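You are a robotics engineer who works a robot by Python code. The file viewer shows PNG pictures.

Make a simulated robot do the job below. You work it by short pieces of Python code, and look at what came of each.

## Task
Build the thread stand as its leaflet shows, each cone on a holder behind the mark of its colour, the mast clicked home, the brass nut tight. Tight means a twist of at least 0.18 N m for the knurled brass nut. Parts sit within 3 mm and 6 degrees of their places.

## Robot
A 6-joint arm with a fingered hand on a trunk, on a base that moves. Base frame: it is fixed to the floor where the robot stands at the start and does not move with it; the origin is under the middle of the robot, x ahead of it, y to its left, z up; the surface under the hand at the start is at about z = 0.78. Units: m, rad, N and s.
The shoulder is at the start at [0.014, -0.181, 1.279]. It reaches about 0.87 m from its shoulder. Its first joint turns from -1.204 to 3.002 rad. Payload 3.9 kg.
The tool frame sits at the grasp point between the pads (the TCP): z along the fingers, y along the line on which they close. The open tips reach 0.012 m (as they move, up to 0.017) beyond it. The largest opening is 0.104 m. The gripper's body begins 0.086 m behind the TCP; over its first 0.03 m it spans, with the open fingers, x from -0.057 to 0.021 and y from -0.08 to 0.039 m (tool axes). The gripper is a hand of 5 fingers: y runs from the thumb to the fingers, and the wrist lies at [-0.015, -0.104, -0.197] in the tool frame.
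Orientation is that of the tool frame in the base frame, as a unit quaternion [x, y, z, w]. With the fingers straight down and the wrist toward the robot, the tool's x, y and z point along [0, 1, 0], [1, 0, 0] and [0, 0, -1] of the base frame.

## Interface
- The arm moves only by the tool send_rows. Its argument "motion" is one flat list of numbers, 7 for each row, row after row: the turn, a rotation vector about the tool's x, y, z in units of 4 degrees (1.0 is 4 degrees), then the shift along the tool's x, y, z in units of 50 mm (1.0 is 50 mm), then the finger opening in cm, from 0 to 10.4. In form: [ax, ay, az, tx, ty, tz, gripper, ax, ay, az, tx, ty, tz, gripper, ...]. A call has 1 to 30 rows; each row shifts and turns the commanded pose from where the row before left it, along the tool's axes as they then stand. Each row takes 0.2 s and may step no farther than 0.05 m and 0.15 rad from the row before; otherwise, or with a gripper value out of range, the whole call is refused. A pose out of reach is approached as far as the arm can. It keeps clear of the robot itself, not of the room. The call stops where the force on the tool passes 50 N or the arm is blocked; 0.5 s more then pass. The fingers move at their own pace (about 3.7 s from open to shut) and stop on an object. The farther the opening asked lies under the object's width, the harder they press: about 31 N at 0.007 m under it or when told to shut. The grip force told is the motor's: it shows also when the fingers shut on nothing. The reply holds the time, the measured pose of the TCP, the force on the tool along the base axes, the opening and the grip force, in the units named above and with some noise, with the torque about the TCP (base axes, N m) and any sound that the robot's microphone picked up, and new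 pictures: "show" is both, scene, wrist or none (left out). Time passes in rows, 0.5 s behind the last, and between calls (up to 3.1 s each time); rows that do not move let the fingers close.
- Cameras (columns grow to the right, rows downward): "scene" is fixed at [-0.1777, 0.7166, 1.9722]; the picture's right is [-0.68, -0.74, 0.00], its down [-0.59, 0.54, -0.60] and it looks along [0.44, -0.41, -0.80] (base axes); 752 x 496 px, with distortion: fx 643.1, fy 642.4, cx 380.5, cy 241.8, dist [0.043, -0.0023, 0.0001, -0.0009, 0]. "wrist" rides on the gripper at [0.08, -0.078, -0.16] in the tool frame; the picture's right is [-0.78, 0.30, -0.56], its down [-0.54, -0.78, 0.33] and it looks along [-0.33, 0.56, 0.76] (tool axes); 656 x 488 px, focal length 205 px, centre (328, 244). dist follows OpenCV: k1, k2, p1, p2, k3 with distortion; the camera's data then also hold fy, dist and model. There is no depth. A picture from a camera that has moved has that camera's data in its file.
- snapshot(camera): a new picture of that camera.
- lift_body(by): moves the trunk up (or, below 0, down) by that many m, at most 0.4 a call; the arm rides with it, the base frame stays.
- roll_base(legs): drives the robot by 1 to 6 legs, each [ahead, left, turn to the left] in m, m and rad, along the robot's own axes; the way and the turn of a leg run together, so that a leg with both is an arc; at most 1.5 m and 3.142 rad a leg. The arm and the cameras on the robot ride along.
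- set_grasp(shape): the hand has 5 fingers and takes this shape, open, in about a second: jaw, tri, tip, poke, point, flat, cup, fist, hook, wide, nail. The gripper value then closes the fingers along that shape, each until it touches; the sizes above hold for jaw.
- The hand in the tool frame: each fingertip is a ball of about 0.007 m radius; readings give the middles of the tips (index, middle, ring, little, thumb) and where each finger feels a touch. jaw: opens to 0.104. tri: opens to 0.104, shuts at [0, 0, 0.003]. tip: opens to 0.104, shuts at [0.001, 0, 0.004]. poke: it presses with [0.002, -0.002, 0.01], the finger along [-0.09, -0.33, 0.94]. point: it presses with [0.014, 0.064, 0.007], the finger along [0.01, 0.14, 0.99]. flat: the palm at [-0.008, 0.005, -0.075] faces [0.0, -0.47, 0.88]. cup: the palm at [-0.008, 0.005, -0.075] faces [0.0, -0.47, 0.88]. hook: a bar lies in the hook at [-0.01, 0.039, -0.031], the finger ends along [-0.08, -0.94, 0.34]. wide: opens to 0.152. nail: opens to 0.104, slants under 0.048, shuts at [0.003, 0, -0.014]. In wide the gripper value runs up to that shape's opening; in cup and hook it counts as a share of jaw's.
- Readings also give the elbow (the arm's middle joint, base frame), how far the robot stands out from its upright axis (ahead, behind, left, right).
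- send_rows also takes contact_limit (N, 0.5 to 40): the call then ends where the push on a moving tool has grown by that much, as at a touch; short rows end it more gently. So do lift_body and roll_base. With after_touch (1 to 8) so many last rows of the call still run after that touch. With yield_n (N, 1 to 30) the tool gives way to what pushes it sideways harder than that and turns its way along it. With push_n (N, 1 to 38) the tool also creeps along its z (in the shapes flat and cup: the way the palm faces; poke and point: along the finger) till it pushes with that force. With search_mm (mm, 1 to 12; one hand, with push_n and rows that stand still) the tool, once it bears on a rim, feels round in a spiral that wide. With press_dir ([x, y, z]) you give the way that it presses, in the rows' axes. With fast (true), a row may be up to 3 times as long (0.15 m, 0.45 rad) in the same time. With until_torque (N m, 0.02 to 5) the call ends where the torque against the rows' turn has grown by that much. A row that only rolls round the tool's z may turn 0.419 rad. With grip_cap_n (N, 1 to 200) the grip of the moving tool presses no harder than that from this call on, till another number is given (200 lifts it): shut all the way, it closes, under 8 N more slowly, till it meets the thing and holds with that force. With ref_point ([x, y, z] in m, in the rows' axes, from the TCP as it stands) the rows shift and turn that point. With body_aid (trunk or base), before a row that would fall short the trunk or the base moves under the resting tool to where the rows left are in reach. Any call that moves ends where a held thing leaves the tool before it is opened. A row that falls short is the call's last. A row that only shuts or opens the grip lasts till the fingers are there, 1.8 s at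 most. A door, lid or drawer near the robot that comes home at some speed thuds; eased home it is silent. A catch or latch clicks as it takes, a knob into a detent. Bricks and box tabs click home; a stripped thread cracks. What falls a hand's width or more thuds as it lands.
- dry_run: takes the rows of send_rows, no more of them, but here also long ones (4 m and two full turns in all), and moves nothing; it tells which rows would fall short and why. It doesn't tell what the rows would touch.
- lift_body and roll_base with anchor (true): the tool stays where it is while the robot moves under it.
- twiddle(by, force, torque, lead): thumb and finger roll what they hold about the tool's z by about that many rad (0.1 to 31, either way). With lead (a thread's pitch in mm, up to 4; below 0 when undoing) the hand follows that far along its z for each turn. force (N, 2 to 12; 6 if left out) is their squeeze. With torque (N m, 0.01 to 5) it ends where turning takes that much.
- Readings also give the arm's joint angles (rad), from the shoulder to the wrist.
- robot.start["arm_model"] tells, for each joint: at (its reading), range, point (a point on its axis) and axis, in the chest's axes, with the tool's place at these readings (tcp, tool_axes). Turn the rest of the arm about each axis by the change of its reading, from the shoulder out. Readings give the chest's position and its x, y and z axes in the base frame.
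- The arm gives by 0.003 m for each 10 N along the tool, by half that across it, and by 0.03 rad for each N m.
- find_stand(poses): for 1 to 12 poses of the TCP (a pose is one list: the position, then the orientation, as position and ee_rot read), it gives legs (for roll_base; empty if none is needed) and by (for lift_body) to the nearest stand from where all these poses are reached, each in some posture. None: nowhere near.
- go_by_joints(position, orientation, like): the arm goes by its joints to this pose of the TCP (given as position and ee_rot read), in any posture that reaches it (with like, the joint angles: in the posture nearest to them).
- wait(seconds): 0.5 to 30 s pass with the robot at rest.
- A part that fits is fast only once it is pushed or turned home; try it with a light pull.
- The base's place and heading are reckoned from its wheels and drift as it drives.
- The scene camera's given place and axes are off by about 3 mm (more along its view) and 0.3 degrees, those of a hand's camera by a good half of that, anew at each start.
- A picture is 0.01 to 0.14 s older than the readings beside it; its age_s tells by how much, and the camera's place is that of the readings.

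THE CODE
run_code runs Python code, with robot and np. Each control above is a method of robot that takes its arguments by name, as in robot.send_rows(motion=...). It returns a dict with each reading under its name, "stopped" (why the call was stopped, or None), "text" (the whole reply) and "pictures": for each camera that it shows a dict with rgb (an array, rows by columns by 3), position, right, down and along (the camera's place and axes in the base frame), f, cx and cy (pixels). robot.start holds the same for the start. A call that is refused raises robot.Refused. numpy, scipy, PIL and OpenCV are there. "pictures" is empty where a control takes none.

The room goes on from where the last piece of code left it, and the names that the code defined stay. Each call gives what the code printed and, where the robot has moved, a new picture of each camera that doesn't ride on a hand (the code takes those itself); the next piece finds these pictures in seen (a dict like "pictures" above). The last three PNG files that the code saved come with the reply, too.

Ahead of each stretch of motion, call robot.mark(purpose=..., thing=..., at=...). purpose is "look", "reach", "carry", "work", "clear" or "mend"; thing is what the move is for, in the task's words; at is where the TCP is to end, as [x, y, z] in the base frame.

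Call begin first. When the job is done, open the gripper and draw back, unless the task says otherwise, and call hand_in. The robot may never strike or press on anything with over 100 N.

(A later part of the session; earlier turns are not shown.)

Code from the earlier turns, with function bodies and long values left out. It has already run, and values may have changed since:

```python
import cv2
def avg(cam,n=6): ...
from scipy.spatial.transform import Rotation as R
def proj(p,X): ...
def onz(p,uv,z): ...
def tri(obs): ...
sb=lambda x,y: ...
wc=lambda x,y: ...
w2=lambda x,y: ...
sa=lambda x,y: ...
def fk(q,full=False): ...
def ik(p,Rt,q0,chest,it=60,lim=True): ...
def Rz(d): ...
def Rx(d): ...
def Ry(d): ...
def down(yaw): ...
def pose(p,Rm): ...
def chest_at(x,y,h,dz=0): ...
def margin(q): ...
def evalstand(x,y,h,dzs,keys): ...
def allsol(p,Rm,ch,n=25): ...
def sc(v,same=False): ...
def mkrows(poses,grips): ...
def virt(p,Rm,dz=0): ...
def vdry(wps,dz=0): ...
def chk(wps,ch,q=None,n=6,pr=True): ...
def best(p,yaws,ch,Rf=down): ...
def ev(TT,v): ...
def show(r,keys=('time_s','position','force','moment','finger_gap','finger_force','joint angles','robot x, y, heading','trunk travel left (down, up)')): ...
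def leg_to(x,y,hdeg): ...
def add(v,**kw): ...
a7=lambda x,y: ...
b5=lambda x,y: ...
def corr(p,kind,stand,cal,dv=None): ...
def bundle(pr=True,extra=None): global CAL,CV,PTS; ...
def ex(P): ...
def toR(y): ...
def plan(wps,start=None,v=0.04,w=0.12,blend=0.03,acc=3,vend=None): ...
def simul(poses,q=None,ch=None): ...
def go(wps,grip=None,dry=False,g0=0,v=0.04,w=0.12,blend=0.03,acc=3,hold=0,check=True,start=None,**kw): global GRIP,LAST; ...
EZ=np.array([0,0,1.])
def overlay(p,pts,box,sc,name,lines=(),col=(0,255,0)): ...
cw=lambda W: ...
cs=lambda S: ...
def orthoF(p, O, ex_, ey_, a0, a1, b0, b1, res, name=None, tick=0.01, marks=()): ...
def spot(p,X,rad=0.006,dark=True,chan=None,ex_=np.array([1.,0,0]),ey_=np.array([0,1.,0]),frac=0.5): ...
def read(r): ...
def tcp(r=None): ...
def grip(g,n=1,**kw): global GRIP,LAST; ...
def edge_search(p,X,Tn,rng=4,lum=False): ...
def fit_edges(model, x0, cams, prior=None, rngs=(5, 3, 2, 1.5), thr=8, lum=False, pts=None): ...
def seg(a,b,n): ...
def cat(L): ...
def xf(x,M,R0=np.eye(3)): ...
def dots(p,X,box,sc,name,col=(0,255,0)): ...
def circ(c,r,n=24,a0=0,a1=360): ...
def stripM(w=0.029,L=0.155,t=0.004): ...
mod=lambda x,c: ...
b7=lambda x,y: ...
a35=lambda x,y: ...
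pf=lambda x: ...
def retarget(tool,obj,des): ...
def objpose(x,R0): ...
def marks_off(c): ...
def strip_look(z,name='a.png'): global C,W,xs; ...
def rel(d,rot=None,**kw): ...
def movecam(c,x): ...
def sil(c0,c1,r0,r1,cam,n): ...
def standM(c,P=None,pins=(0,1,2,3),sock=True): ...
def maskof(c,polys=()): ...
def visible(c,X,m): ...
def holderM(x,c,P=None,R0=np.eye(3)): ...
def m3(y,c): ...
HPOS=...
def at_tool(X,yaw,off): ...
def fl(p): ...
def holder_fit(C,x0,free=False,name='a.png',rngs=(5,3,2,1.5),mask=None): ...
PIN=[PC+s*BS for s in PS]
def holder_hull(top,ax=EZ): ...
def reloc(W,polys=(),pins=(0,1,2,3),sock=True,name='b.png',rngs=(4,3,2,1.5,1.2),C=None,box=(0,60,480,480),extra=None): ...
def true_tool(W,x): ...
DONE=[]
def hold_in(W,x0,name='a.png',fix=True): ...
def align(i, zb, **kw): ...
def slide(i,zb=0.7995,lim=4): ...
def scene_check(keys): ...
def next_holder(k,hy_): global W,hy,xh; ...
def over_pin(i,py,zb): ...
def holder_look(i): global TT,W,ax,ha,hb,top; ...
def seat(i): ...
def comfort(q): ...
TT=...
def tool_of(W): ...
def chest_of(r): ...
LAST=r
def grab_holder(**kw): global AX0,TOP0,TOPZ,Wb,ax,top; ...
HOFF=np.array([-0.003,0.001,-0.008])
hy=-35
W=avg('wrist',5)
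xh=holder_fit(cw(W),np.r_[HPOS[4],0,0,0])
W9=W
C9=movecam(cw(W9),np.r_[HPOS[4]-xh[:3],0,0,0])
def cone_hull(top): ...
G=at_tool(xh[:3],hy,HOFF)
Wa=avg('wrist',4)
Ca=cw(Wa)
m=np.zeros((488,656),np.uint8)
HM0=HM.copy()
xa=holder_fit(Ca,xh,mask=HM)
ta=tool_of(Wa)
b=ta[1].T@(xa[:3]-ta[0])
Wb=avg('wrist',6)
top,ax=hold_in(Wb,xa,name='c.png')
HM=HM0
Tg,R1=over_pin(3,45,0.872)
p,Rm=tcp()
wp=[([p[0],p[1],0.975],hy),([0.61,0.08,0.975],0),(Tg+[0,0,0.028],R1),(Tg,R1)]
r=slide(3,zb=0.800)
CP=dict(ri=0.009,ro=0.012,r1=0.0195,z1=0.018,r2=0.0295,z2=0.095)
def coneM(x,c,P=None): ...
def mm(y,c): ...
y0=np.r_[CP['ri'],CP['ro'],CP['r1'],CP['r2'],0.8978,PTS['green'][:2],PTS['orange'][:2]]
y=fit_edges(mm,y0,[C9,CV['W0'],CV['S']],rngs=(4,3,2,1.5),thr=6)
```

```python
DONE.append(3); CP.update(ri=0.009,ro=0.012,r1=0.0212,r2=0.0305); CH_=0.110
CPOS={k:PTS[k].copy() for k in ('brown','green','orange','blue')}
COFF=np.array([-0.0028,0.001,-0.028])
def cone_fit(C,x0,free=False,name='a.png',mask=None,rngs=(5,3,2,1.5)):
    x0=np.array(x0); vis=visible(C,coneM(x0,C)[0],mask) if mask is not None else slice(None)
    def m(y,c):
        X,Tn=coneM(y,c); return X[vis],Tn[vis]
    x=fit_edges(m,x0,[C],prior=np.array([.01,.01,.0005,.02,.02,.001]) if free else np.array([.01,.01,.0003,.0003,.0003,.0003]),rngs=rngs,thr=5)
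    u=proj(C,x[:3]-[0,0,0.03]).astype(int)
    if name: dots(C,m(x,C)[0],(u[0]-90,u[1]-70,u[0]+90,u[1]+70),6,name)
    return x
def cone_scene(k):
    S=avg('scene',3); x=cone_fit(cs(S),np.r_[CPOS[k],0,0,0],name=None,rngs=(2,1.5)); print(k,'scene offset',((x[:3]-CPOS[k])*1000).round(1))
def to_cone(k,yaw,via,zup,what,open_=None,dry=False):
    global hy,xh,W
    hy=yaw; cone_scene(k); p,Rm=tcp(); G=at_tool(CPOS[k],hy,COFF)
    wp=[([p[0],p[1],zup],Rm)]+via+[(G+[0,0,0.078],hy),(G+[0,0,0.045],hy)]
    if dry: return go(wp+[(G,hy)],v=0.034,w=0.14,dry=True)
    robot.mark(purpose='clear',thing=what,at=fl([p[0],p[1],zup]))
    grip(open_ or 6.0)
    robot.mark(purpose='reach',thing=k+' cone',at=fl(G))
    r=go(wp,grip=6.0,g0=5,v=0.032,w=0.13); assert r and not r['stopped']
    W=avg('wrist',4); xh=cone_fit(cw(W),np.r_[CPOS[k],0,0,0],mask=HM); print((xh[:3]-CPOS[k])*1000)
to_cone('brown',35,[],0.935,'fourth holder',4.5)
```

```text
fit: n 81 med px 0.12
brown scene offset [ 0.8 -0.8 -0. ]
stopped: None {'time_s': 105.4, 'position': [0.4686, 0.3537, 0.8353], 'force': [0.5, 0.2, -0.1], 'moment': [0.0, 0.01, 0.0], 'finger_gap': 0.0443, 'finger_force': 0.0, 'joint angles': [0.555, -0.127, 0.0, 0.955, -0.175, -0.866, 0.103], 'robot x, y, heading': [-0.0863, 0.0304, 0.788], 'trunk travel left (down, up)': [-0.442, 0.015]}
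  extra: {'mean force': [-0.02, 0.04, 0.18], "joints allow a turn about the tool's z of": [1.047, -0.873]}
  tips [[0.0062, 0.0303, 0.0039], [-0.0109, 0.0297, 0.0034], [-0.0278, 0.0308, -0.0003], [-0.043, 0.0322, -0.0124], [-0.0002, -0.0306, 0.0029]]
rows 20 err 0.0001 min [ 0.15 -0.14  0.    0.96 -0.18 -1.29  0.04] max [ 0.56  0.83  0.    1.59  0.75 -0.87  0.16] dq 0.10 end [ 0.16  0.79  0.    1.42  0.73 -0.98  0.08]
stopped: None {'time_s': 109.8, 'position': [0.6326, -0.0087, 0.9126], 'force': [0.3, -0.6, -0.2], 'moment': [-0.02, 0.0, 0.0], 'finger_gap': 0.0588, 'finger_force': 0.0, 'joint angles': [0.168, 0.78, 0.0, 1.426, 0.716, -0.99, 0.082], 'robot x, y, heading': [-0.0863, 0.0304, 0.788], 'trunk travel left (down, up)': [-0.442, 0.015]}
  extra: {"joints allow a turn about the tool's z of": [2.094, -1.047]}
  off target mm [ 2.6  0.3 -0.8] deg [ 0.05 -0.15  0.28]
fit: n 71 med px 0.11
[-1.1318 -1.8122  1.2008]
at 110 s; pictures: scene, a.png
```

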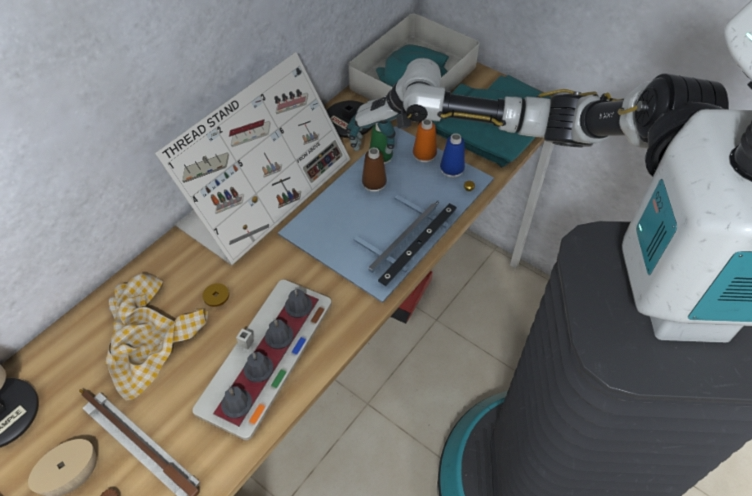

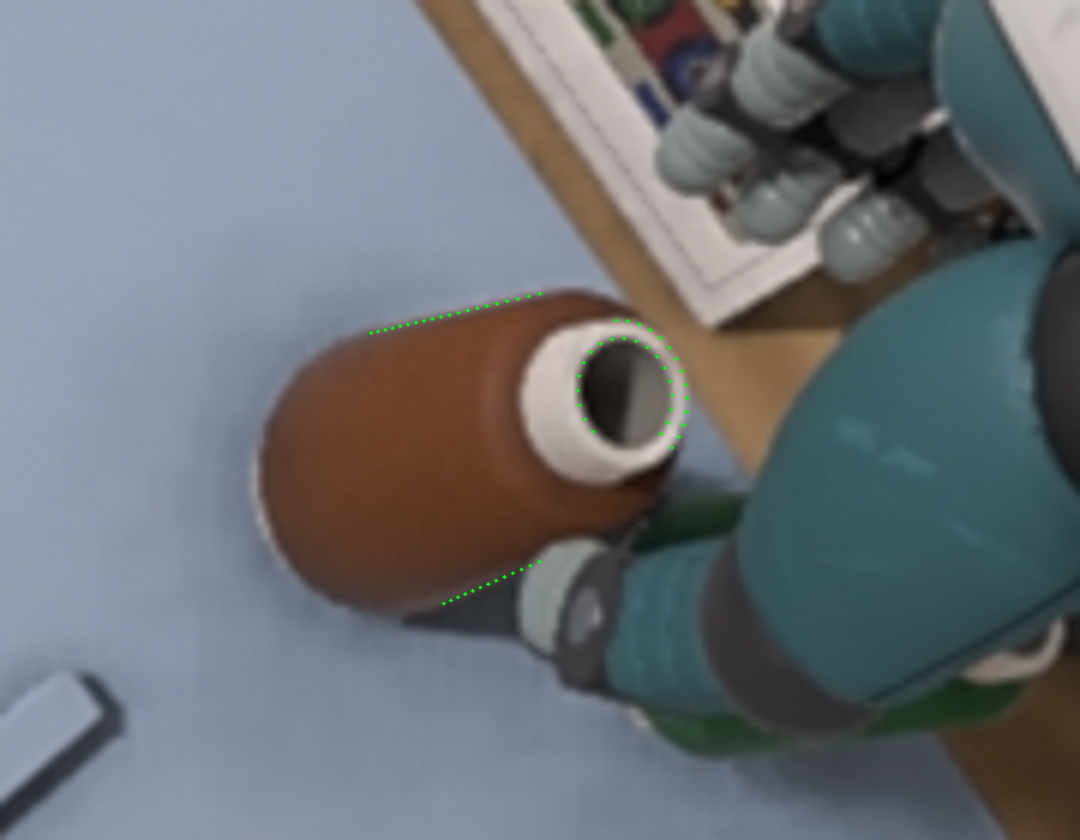

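```python
CP['rb']=0.027
def coneM(x,c,P=None):
    P=P or CP; Rm=R.from_rotvec(x[3:6]).as_matrix(); cam=Rm.T@(c['position']-x[:3]); a=np.degrees(np.arctan2(cam[1],cam[0]))
    L=[circ([0,0,0],P['ri'],24),circ([0,0,0],P['ro'],16,a+95,a+270)]+sil([0,0,-P['z1']],[0,0,-P['z2']],P['r1'],P['r2'],cam,20)+[circ([0,0,-0.101],P['rb'],30,a-60,a+64)]
    return xf(x,cat(L))
y=fit_edges(lambda y,c:coneM(xh,c,dict(CP,rb=y[0])),[0.03],[cw(W)],rngs=(3,2)); CP['rb']=y[0]; print(y)
CM=np.zeros((488,656),np.uint8); cv2.fillPoly(CM,[np.array([[296,322],[302,300],[330,296],[338,275],[365,256],[400,250],[420,400],[300,400]],np.int32)],1)
def cone_in(W,ctop,cax,name='a.png'):
    t=tool_of(W); x=cone_fit(cw(W),np.r_[t[0]+t[1]@ctop,np.cross(EZ,t[1]@cax)],free=True,mask=CM,name=name)
    a=t[1].T@R.from_rotvec(x[3:6]).as_matrix()[:,2]; tp=t[1].T@(x[:3]-t[0])
    print('cone in hand: top',(tp*1000).round(1),'bottom',((tp-a*CH_)*1000).round(1),'tilt',np.degrees(a[:2]).round(2)); return tp,a
def grab_cone():
    global top,ax
    G=at_tool(xh[:3],hy,COFF)
    r=go([(G+[0,0,0.025],hy),(G,hy)],v=0.012,acc=2,blend=0.01); assert r and not r['stopped']
    r=grip(3.4,2,grip_cap_n=14); assert 0.036<r['finger_gap']<0.048
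    top,ax=cone_in(avg('wrist',4),COFF,np.array([0,0,-1.]),name='c.png')
CONES=[]
def occl(): return [cone_hull(PIN[j]+[0,0,0.914]) if j in CONES else holder_hull(PIN[j]+[0,0,0.842]) for j in range(4)]
def cone_look(i):
    global W,top,ax,TT,hb,ha
    W=avg('wrist',4); t=tool_of(W); top,ax=cone_in(W,top,ax)
    c,x=reloc(W,[cone_hull(t[0]+t[1]@top)]+occl(),pins=())
    TT=true_tool(W,x); ha=TT[1]@ax; hb=TT[0]+TT[1]@(top-ax*CH_)
    print('cone bottom - pin mm',((hb-PIN[i])*1000).round(2),'tilt deg',np.degrees(ha[:2]).round(2),'true tcp',TT[0])
def cone_over(i,py,zb):
    R0=down(py); R1=R.from_rotvec(np.cross(R0@ax,EZ)).as_matrix()@R0
    return at_tool(PIN[i]+[0,0,zb+CH_],R1,top),R1
grab_cone()
Tg,R1=cone_over(3,45,0.872); p,Rm=tcp()
robot.mark(purpose='carry',thing='brown cone',at=fl(Tg-[0,0,0.068]))
r=go([(p+[-0.003,0.008,0.055],hy),([0.53,0.23,0.975],hy+7),(Tg+[0,0,0.022],R1),(Tg,R1)],v=0.028,hold=1); assert r and not r['stopped']
cone_look(3)
```

```text
fit: n 81 med px 0.20
[0.03]
rows 6 err 0.0001 min [ 0.16  0.71  0.    1.31  0.69 -0.99  0.01] max [ 0.18  0.78  0.    1.43  0.72 -0.9   0.08] dq 0.03 end [ 0.18  0.71  0.    1.31  0.69 -0.9   0.01]
stopped: None {'time_s': 111.3, 'position': [0.6278, -0.0123, 0.871], 'force': [-0.8, 0.2, 0.3], 'moment': [0.0, -0.04, 0.02], 'finger_gap': 0.0588, 'finger_force': 0.1, 'joint angles': [0.169, 0.714, 0.0, 1.33, 0.682, -0.911, 0.031], 'robot x, y, heading': [-0.0863, 0.0304, 0.788], 'trunk travel left (down, up)': [-0.442, 0.015]}
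  extra: {"joints allow a turn about the tool's z of": [1.92, -0.873]}
  off target mm [-0.3  0.5  1.6] deg [ 0.14  0.07 -0.28]
stopped: None {'time_s': 112.8, 'position': [0.628, -0.0122, 0.8711], 'force': [0.0, 0.7, 0.9], 'moment': [0.03, -0.04, 0.03], 'finger_gap': 0.0384, 'finger_force': 13.1, 'joint angles': [0.168, 0.714, 0.0, 1.332, 0.682, -0.908, 0.031], 'robot x, y, heading': [-0.0863, 0.0304, 0.788], 'trunk travel left (down, up)': [-0.442, 0.015]}
  extra: {'mean force': [-0.09, 0.14, 0.65], 'touch': [[0.0043, 0.023, 0.0038], [-0.0098, 0.0232, 0.0048], None, None, [0.0003, -0.02, 0.0032]], "joints allow a turn about the tool's z of": [1.92, -0.873]}
  tips [[0.0061, 0.027, 0.0043], [-0.0117, 0.0282, 0.0042], [-0.0273, 0.0212, -0.0002], [-0.0438, 0.0242, -0.0123], [0.0003, -0.0253, 0.003]]
fit: n 69 med px 0.10
cone in hand: top [ -2.3  -0.4 -27.9] bottom [-2.9  0.2 82.1] tilt [ 0.32 -0.31]
rows 20 err 0.0001 min [ 0.15 -0.15  0.    1.28 -0.16 -1.38  0.03] max [ 0.61  0.77  0.    1.6   0.69 -0.91  0.15] dq 0.07 end [ 0.6  -0.15  0.    1.28 -0.16 -1.24  0.05]
stopped: None {'time_s': 117.2, 'position': [0.4709, 0.355, 0.9518], 'force': [-0.5, -0.4, -1.5], 'moment': [0.0, 0.01, 0.0], 'finger_gap': 0.0369, 'finger_force': 13.7, 'joint angles': [0.6, -0.15, 0.0, 1.279, -0.152, -1.25, 0.044], 'robot x, y, heading': [-0.0863, 0.0304, 0.788], 'trunk travel left (down, up)': [-0.442, 0.015]}
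  extra: {'touch': [[0.0052, 0.023, 0.0047], [-0.0093, 0.0227, 0.0051], None, None, [0.0007, -0.0192, 0.0038]], "joints allow a turn about the tool's z of": [1.396, -1.222]}
  off target mm [ 0.7  0.8 -2.6] deg [-0.27  0.28  0.27]
fit: n 65 med px 0.09
cone in hand: top [ -2.2  -0.3 -27.7] bottom [-1.8  0.3 82.3] tilt [-0.2  -0.34]
reloc mm/mrad [ 1.1  1.  -0.2 -1.4  2.7  1. ] n 149 med 0.10
cone bottom - pin mm [  0.05   2.15 868.7 ] tilt deg [ 0.78 -0.04] true tcp [0.4706 0.3572 0.951 ]
at 117 s; pictures: scene, c.png, a.png, b.png
```

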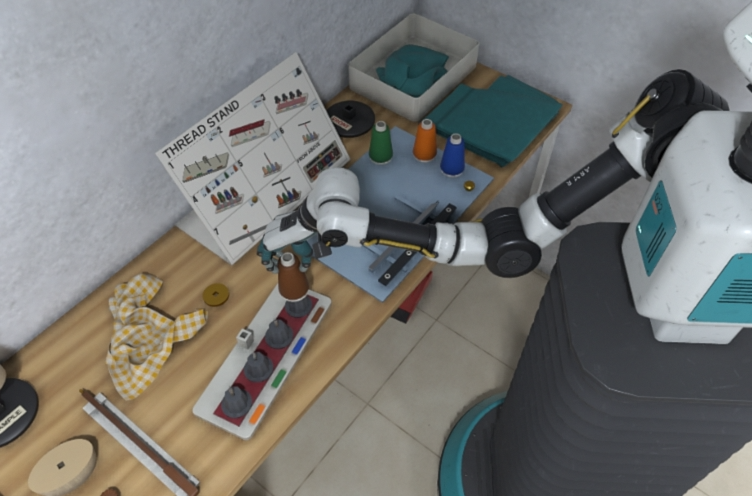

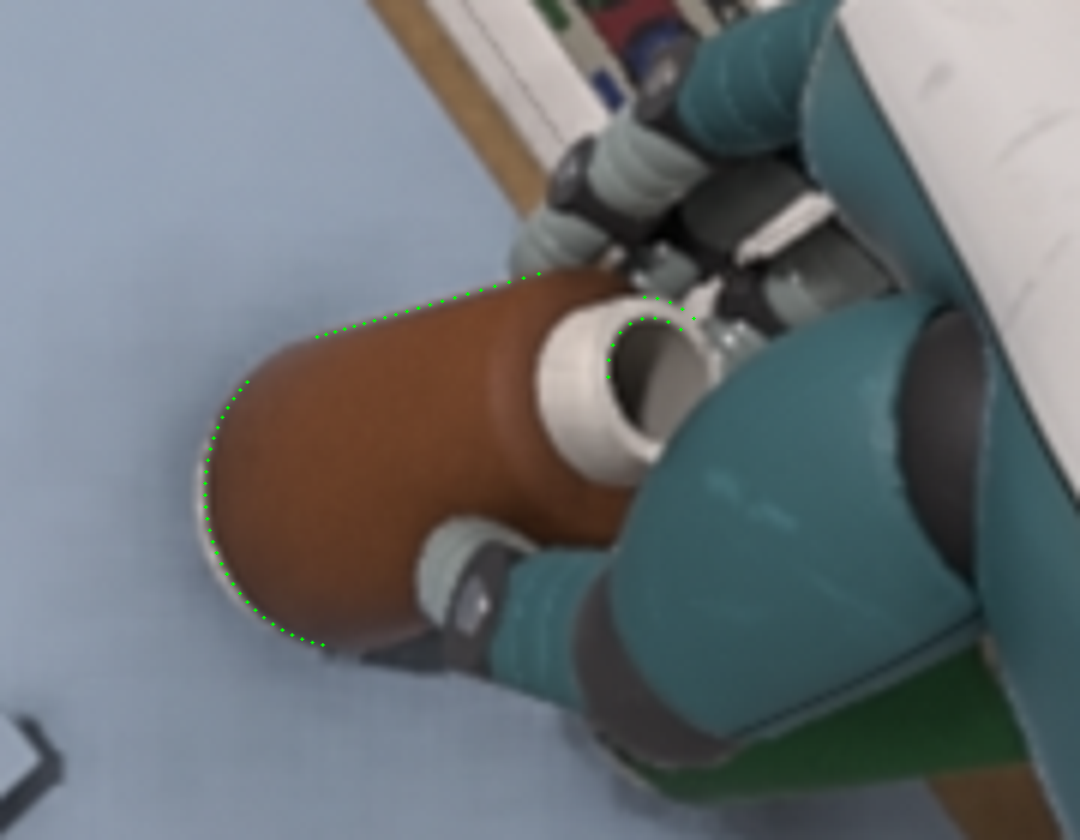

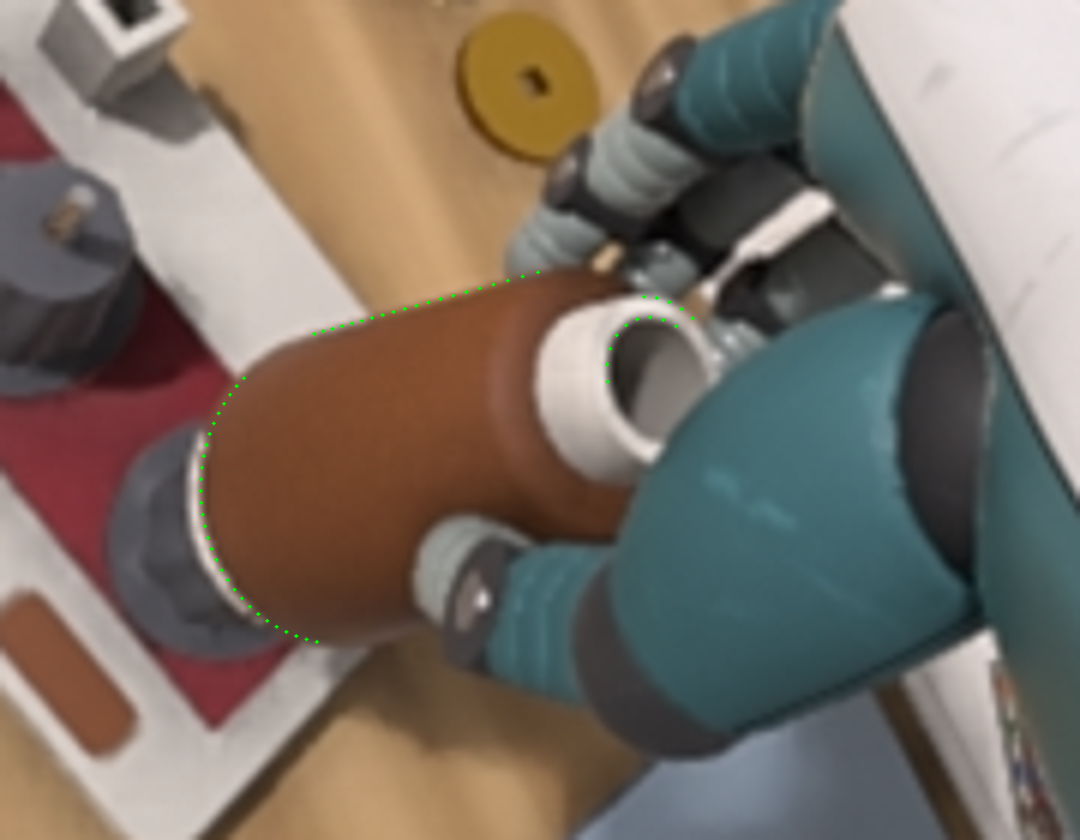

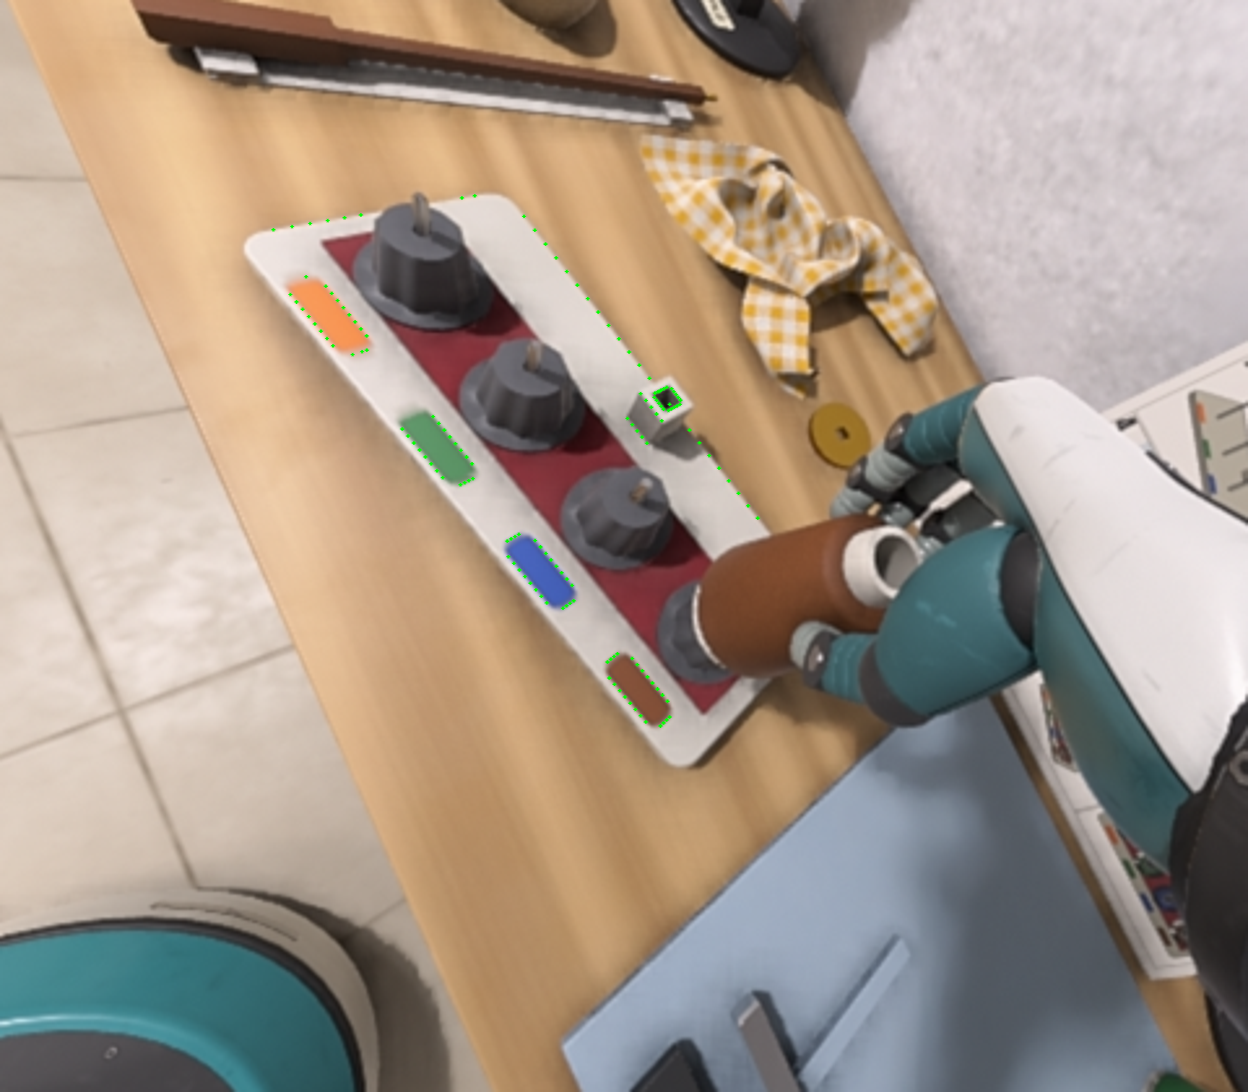

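```python
def cone_down(i,zb=0.801,lim=5):
    D=R.from_rotvec(np.cross(ha,EZ)).as_matrix(); R1=D@TT[1]
    f=lambda z:PIN[i]+[0,0,z]+D@(TT[0]-hb)
    return go([(f(min(hb[2]-0.005,0.846)),R1),(f(zb),R1)],start=TT,v=0.005,blend=0.003,acc=2,check=False,contact_limit=lim)
r=cone_down(3)
cone_look(3)
```

```text
stopped: stopped in row 16: the force on the tool changed by as much as was asked; the commanded pose now lies on the row's line, as far along as the tool got {'time_s': 121.1, 'position': [0.4688, 0.3559, 0.8887], 'force': [-1.2, 0.6, 0.0], 'moment': [-0.03, 0.0, 0.01], 'finger_gap': 0.0369, 'finger_force': 13.8, 'joint angles': [0.559, -0.14, 0.0, 1.138, -0.159, -1.058, 0.063], 'robot x, y, heading': [-0.0863, 0.0304, 0.788], 'trunk travel left (down, up)': [-0.442, 0.015]}
  extra: {'touch': [[0.004, 0.0226, 0.0046], [-0.0089, 0.0237, 0.0045], None, None, [-0.0003, -0.0212, 0.0043]], "joints allow a turn about the tool's z of": [1.222, -1.222], 'stopped in row 16': "the force on the tool changed by as much as was asked; the commanded pose now lies on the row's line, as far along as the tool got"}
  off target mm [-0.9 -0.2  6.7] deg [ 0.17 -0.01 -0.04]
fit: n 69 med px 0.10
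cone in hand: top [ -2.2  -0.5 -27.6] bottom [-0.2 -2.  82.4] tilt [-1.03  0.75]
reloc mm/mrad [ 1.7  0.9 -0.8 -0.4  3.4  0.8] n 150 med 0.10
cone bottom - pin mm [ -2.68   0.46 806.45] tilt deg [1.53 0.04] true tcp [0.4697 0.3559 0.8888]
at 121 s; pictures: scene, a.png, b.png
```

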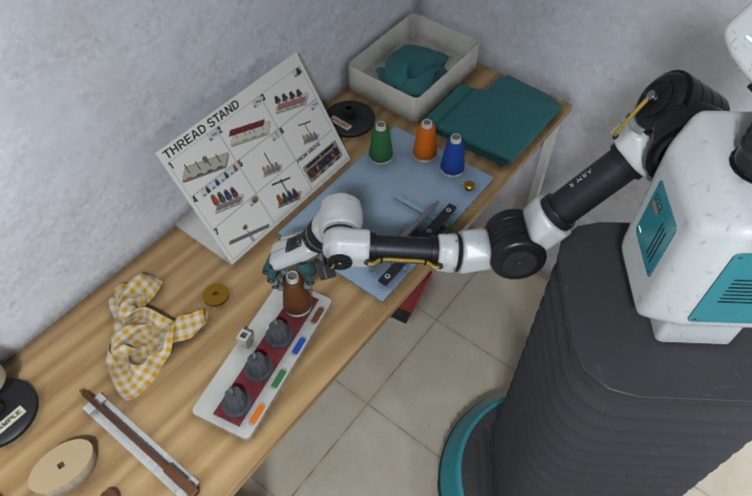

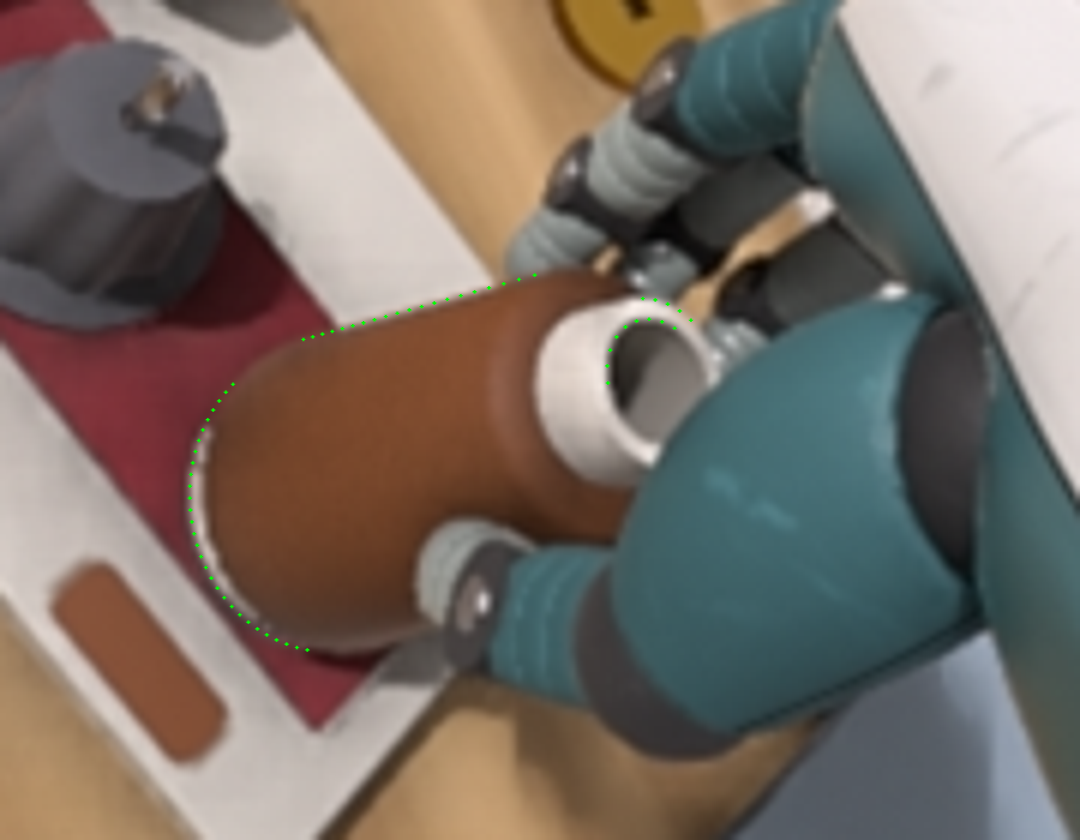

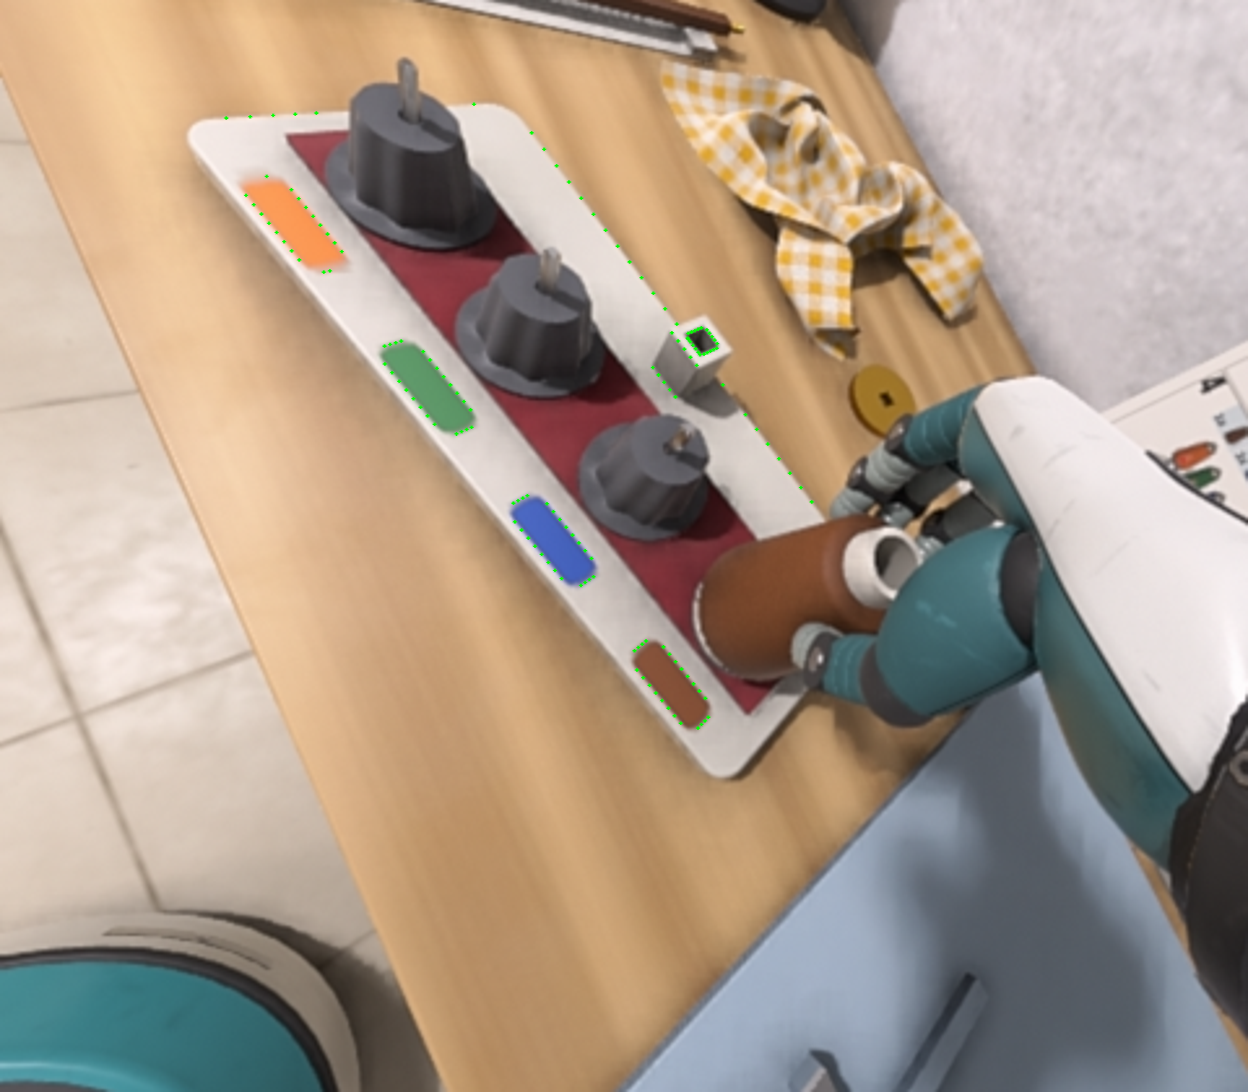

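```python
CONES.append(3)
for yw in (-55,-70):
  for via in ([([0.56,0.08,0.96],-15)],[([0.54,0.05,0.95],-25)]):
    print(yw,via); to_cone('blue',yw,via,0.955,'brown cone',dry=True)
ch=chest_of(LAST)
for yw in (-55,-70):
    G=at_tool(CPOS['blue'],yw,COFF); q,e=ik(G,down(yw),[-0.2,0.9,0,1.6,0.4,-1.6,2],ch)
    for py in (66,80):
        Tg=at_tool(PIN[2]+[0,0,0.872+CH_],py,COFF)
        simul(plan([(G+[0,0.01,0.04],yw),([0.55,0.08,0.97],-15),([0.48,0.30,1.03],45),(Tg+[0,0,0.075],py),(Tg-[0,0,0.07],py)],start=(G,down(yw))),q)
```

```text
-55 [([0.56, 0.08, 0.96], -15)]
fit: n 111 med px 0.11
blue scene offset [-1.1 -0.4  0.1]
rows 24 err 0.0001 min [-0.41 -0.14  0.    1.14 -0.28 -1.72  0.05] max [ 0.58  1.17  0.    1.85  0.5  -1.06  2.08] dq 0.22 end [-0.23  0.82  0.    1.61  0.18 -1.53  1.86]
every row is in reach
fingertips at the last pose, as now bent (base frame): [[0.555, -0.205, 0.864], [0.541, -0.216, 0.864], [0.524, -0.219, 0.868], [0.512, -0.231, 0.88], [0.519, -0.165, 0.865]]
-55 [([0.54, 0.05, 0.95], -25)]
fit: n 111 med px 0.10
blue scene offset [-1.1 -0.4  0.1]
rows 24 err 0.0001 min [-0.41 -0.14  0.    1.14 -0.34 -1.75  0.05] max [ 0.58  1.17  0.    1.85  0.5  -1.06  2.08] dq 0.21 end [-0.23  0.82  0.    1.61  0.18 -1.53  1.86]
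every row is in reach
fingertips at the last pose, as now bent (base frame): [[0.554, -0.205, 0.864], [0.54, -0.216, 0.864], [0.523, -0.219, 0.868], [0.512, -0.231, 0.88], [0.518, -0.165, 0.865]]
-70 [([0.56, 0.08, 0.96], -15)]
fit: n 111 med px 0.10
blue scene offset [-1.1 -0.3  0.1]
rows 24 err 0.0001 min [-0.17 -0.14  0.    1.14 -0.28 -1.85  0.05] max [ 0.58  0.96  0.    1.75  0.39 -1.06  2.07] dq 0.17 end [-0.09  0.75  0.    1.51  0.16 -1.69  1.97]
every row is in reach
fingertips at the last pose, as now bent (base frame): [[0.549, -0.21, 0.864], [0.533, -0.217, 0.864], [0.515, -0.216, 0.868], [0.501, -0.224, 0.88], [0.525, -0.163, 0.865]]
-70 [([0.54, 0.05, 0.95], -25)]
fit: n 111 med px 0.11
blue scene offset [-1.  -0.4  0.1]
rows 24 err 0.0001 min [-0.17 -0.14  0.    1.14 -0.34 -1.86  0.05] max [ 0.58  0.96  0.    1.75  0.39 -1.06  2.07] dq 0.16 end [-0.09  0.75  0.    1.51  0.16 -1.69  1.97]
every row is in reach
fingertips at the last pose, as now bent (base frame): [[0.55, -0.21, 0.864], [0.533, -0.217, 0.864], [0.516, -0.216, 0.868], [0.502, -0.224, 0.88], [0.525, -0.163, 0.865]]
rows 27 err 0.0000 min [-0.25 -0.21  0.    0.84 -0.26 -1.68 -0.3 ] max [ 0.78  0.89  0.    1.75  0.25 -0.96  1.89] dq 0.16 end [ 0.74 -0.18  0.    0.84  0.04 -0.96 -0.3 ]
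rows 29 err 0.0000 min [-0.25 -0.16  0.    0.76 -0.26 -1.68 -0.61] max [ 0.82  0.88  0.    1.75  0.26 -1.02  1.89] dq 0.16 end [ 0.8  -0.13  0.    0.76  0.26 -1.02 -0.61]
rows 28 err 0.0000 min [-0.1  -0.21  0.    0.84 -0.26 -1.8  -0.3 ] max [ 0.78  0.8   0.    1.69  0.21 -0.96  1.99] dq 0.14 end [ 0.74 -0.18  0.    0.84  0.04 -0.96 -0.3 ]
rows 30 err 0.0000 min [-0.1  -0.16  0.    0.76 -0.26 -1.8  -0.61] max [ 0.82  0.8   0.    1.69  0.26 -1.02  1.99] dq 0.14 end [ 0.8  -0.13  0.    0.76  0.26 -1.02 -0.61]
at 121 s; pictures: scene
```

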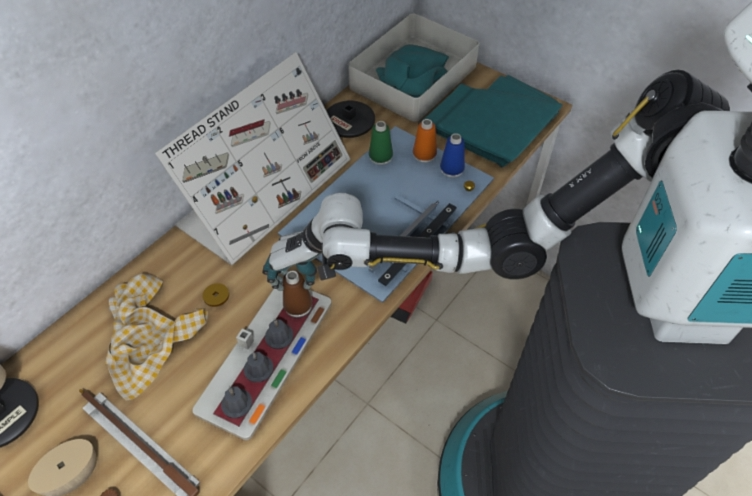

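```python
def seated(i,name='b.png'):
    W=avg('wrist',4); c,x=reloc(W,occl(),pins=(),name=None)
    def m(y,c_):
        X,Tn=coneM(y,c_); return X[:80][vis],Tn[:80][vis]
    x0=np.r_[PIN[i]+[0,0,0.915],0,0,0]; vis=visible(c,coneM(x0,c)[0][:80],CM)
    y=fit_edges(m,x0,[c],prior=np.array([.003,.003,.003,.01,.01,.001]),thr=5,rngs=(4,3,2,1.5))
    print('seated cone',i,'top',((y[:3]-PIN[i])*1000).round(1),'tilt',np.degrees(y[3:5]).round(1))
    u=proj(c,y[:3]-[0,0,0.03]).astype(int); dots(c,m(y,c)[0],(u[0]-100,u[1]-70,u[0]+80,u[1]+70),6,name)
def to_cone(k,yaw,via,zup,what,i):
    global hy,xh,W
    hy=yaw; cone_scene(k); p,Rm=tcp(); G=at_tool(CPOS[k],hy,COFF)
    wp=[([p[0],p[1],zup],Rm)]+via+[(G+[0,0,0.078],hy),(G+[0,0,0.045],hy)]
    robot.mark(purpose='clear',thing=what,at=fl([p[0],p[1],zup]))
    grip(5.8); seated(i)
    robot.mark(purpose='reach',thing=k+' cone',at=fl(G))
    r=go(wp,v=0.032,w=0.13); assert r and not r['stopped']
    W=avg('wrist',4); xh=cone_fit(cw(W),np.r_[CPOS[k],0,0,0],mask=HM); print((xh[:3]-CPOS[k])*1000)
to_cone('blue',-66,[([0.56,0.08,0.965],-15)],0.968,'brown cone',3)
```

```text
fit: n 111 med px 0.10
blue scene offset [-1.1 -0.3  0.1]
stopped: None {'time_s': 122.2, 'position': [0.4696, 0.3534, 0.8881], 'force': [-0.6, -0.6, 0.0], 'moment': [0.01, -0.02, -0.02], 'finger_gap': 0.0579, 'finger_force': 0.1, 'joint angles': [0.557, -0.138, 0.0, 1.138, -0.157, -1.056, 0.063], 'robot x, y, heading': [-0.0863, 0.0304, 0.788], 'trunk travel left (down, up)': [-0.442, 0.015]}
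  extra: {'mean force': [-0.32, -0.16, 0.29], "joints allow a turn about the tool's z of": [1.222, -1.222]}
  tips [[0.0065, 0.0358, 0.0046], [-0.0115, 0.0362, 0.0048], [-0.028, 0.0376, -0.0002], [-0.0429, 0.0381, -0.0121], [0.0002, -0.0369, 0.0031]]
reloc mm/mrad [ 1.7  2.  -0.7 -1.6  3.1  0.5] n 151 med 0.10
fit: n 40 med px 0.03
seated cone 3 top [  1.8   0.4 913.4] tilt [0.2 0. ]
rows 24 err 0.0001 min [-0.23 -0.14  0.    1.14 -0.28 -1.82  0.04] max [ 0.59  0.99  0.    1.78  0.41 -1.06  2.07] dq 0.17 end [-0.19  0.9   0.    1.68  0.31 -1.74  2.01]
stopped: None {'time_s': 128.0, 'position': [0.5327, -0.1856, 0.9144], 'force': [-0.4, -0.7, 0.3], 'moment': [0.03, 0.04, 0.0], 'finger_gap': 0.0578, 'finger_force': 0.1, 'joint angles': [-0.201, 0.906, 0.0, 1.717, 0.311, -1.761, 2.03], 'robot x, y, heading': [-0.0863, 0.0304, 0.788], 'trunk travel left (down, up)': [-0.442, 0.015]}
  extra: {"joints allow a turn about the tool's z of": [0.349, -0.349]}
  off target mm [-1.6  0.8  0.7] deg [-0.11  0.02  0.02]
fit: n 99 med px 0.19
[-1.191  -1.3708  0.146 ]
at 128 s; pictures: scene, b.png, a.png
```

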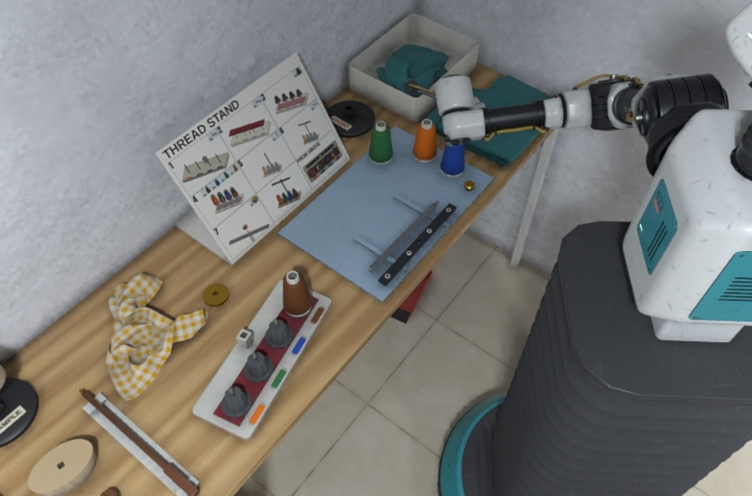

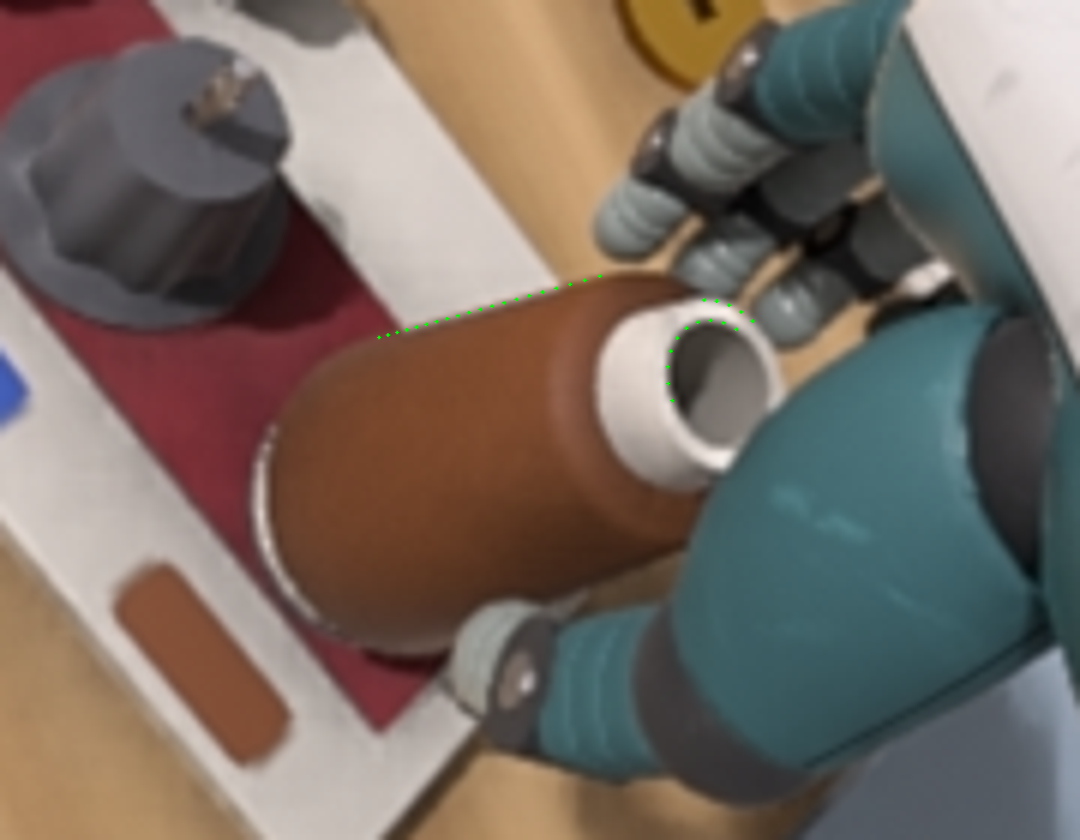

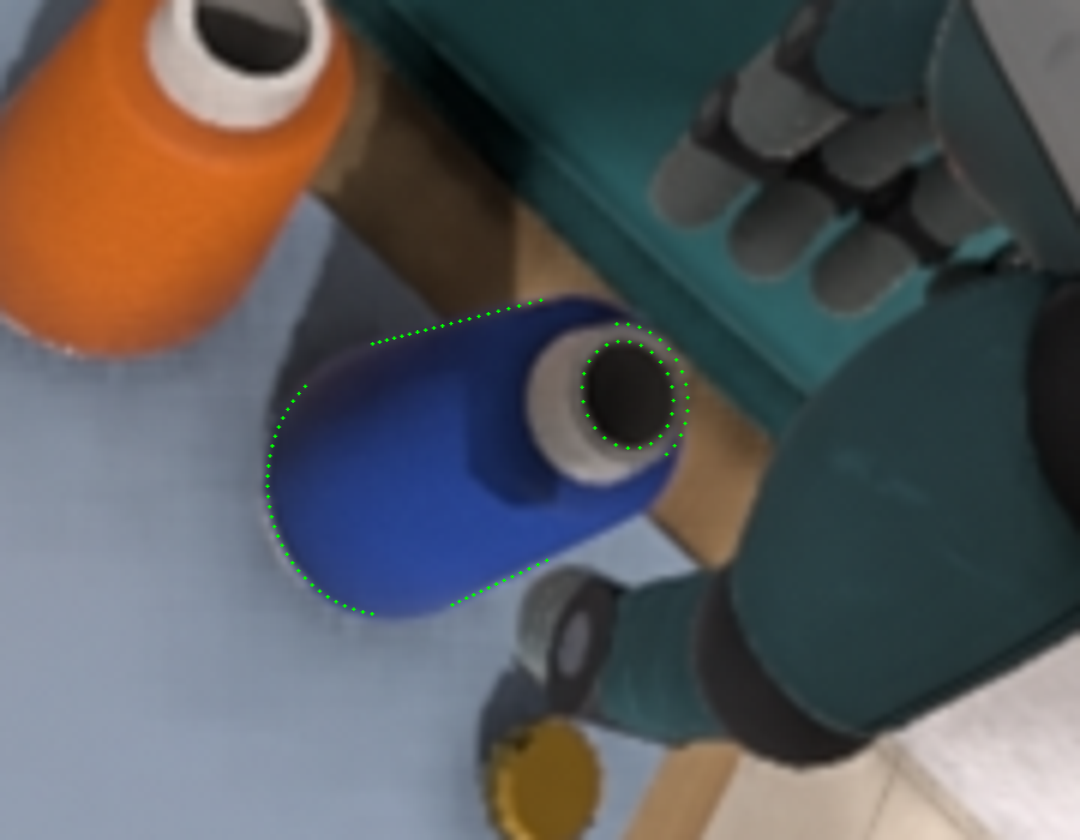

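```python
W11=W; XH11=xh.copy()
grab_cone()
W12=avg('wrist',6)
Tg,R1=cone_over(2,70,0.874); p,Rm=tcp()
robot.mark(purpose='carry',thing='blue cone',at=fl(Tg-[0,0,0.069]))
r=go([(p+[-0.002,0.004,0.04],hy),([0.55,0.08,0.98],-10),([0.49,0.27,1.035],42),(Tg+[0,0,0.078],R1),(Tg,R1)],v=0.034,w=0.135,hold=1); assert r and not r['stopped']
cone_look(2)
```

```text
rows 6 err 0.0001 min [-0.2   0.76  0.    1.55  0.16 -1.76  1.94] max [-0.13  0.91  0.    1.72  0.31 -1.65  2.03] dq 0.04 end [-0.13  0.76  0.    1.55  0.16 -1.65  1.94]
stopped: None {'time_s': 129.5, 'position': [0.5333, -0.1872, 0.8674], 'force': [0.4, -1.0, -0.7], 'moment': [0.0, -0.03, 0.06], 'finger_gap': 0.0578, 'finger_force': 0.2, 'joint angles': [-0.15, 0.771, 0.0, 1.569, 0.169, -1.662, 1.957], 'robot x, y, heading': [-0.0863, 0.0304, 0.788], 'trunk travel left (down, up)': [-0.442, 0.015]}
  extra: {"joints allow a turn about the tool's z of": [0.873, -1.047]}
  off target mm [-1.  -1.4 -1.9] deg [ 0.04 -0.01  0.04]
stopped: None {'time_s': 131.7, 'position': [0.5323, -0.1883, 0.8683], 'force': [-0.2, -0.9, -0.1], 'moment': [-0.05, 0.01, 0.02], 'finger_gap': 0.037, 'finger_force': 14.3, 'joint angles': [-0.154, 0.775, 0.0, 1.574, 0.173, -1.663, 1.96], 'robot x, y, heading': [-0.0863, 0.0304, 0.788], 'trunk travel left (down, up)': [-0.442, 0.015]}
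  extra: {'mean force': [-0.07, -0.2, 0.17], 'touch': [[0.0054, 0.0229, 0.0057], [-0.0089, 0.022, 0.0042], None, None, [0.0007, -0.0227, 0.0047]], "joints allow a turn about the tool's z of": [0.873, -1.047]}
  tips [[0.0049, 0.0281, 0.0038], [-0.0114, 0.0254, 0.004], [-0.0274, 0.0202, -0.0001], [-0.0419, 0.022, -0.0116], [0.0005, -0.0269, 0.0035]]
fit: n 68 med px 0.18
cone in hand: top [ -2.5   0.9 -28. ] bottom [-1.7 -0.7 82. ] tilt [-0.44  0.82]
rows 27 err 0.0000 min [-0.17 -0.2   0.    1.06 -0.2  -1.76 -0.36] max [ 0.78  0.85  0.    1.75  0.25 -1.18  1.98] dq 0.14 end [ 0.74 -0.19  0.    1.06  0.07 -1.18 -0.36]
stopped: None {'time_s': 138.4, 'position': [0.4386, 0.4296, 0.9579], 'force': [-0.9, -0.1, -1.2], 'moment': [-0.02, 0.0, 0.02], 'finger_gap': 0.037, 'finger_force': 13.7, 'joint angles': [0.745, -0.195, 0.0, 1.07, 0.066, -1.192, -0.356], 'robot x, y, heading': [-0.0863, 0.0304, 0.788], 'trunk travel left (down, up)': [-0.442, 0.015]}
  extra: {'touch': [[0.0058, 0.0225, 0.0049], [-0.0078, 0.0221, 0.0045], None, None, [0.0014, -0.0216, 0.0038]], "joints allow a turn about the tool's z of": [0.349, -0.698]}
  off target mm [0.6 2.3 1. ] deg [ 0.16 -0.09  0.03]
fit: n 66 med px 0.10
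cone in hand: top [ -1.4   1.  -28.2] bottom [ 0.1 -2.1 81.8] tilt [-0.77  1.62]
reloc mm/mrad [ 0.8  1.8 -0.7 -0.4 -0.1  0.3] n 103 med 0.10
cone bottom - pin mm [ -0.55   3.52 874.57] tilt deg [0.49 0.49] true tcp [0.4398 0.432  0.9564]
at 138 s; pictures: scene, c.png, a.png, b.png
```

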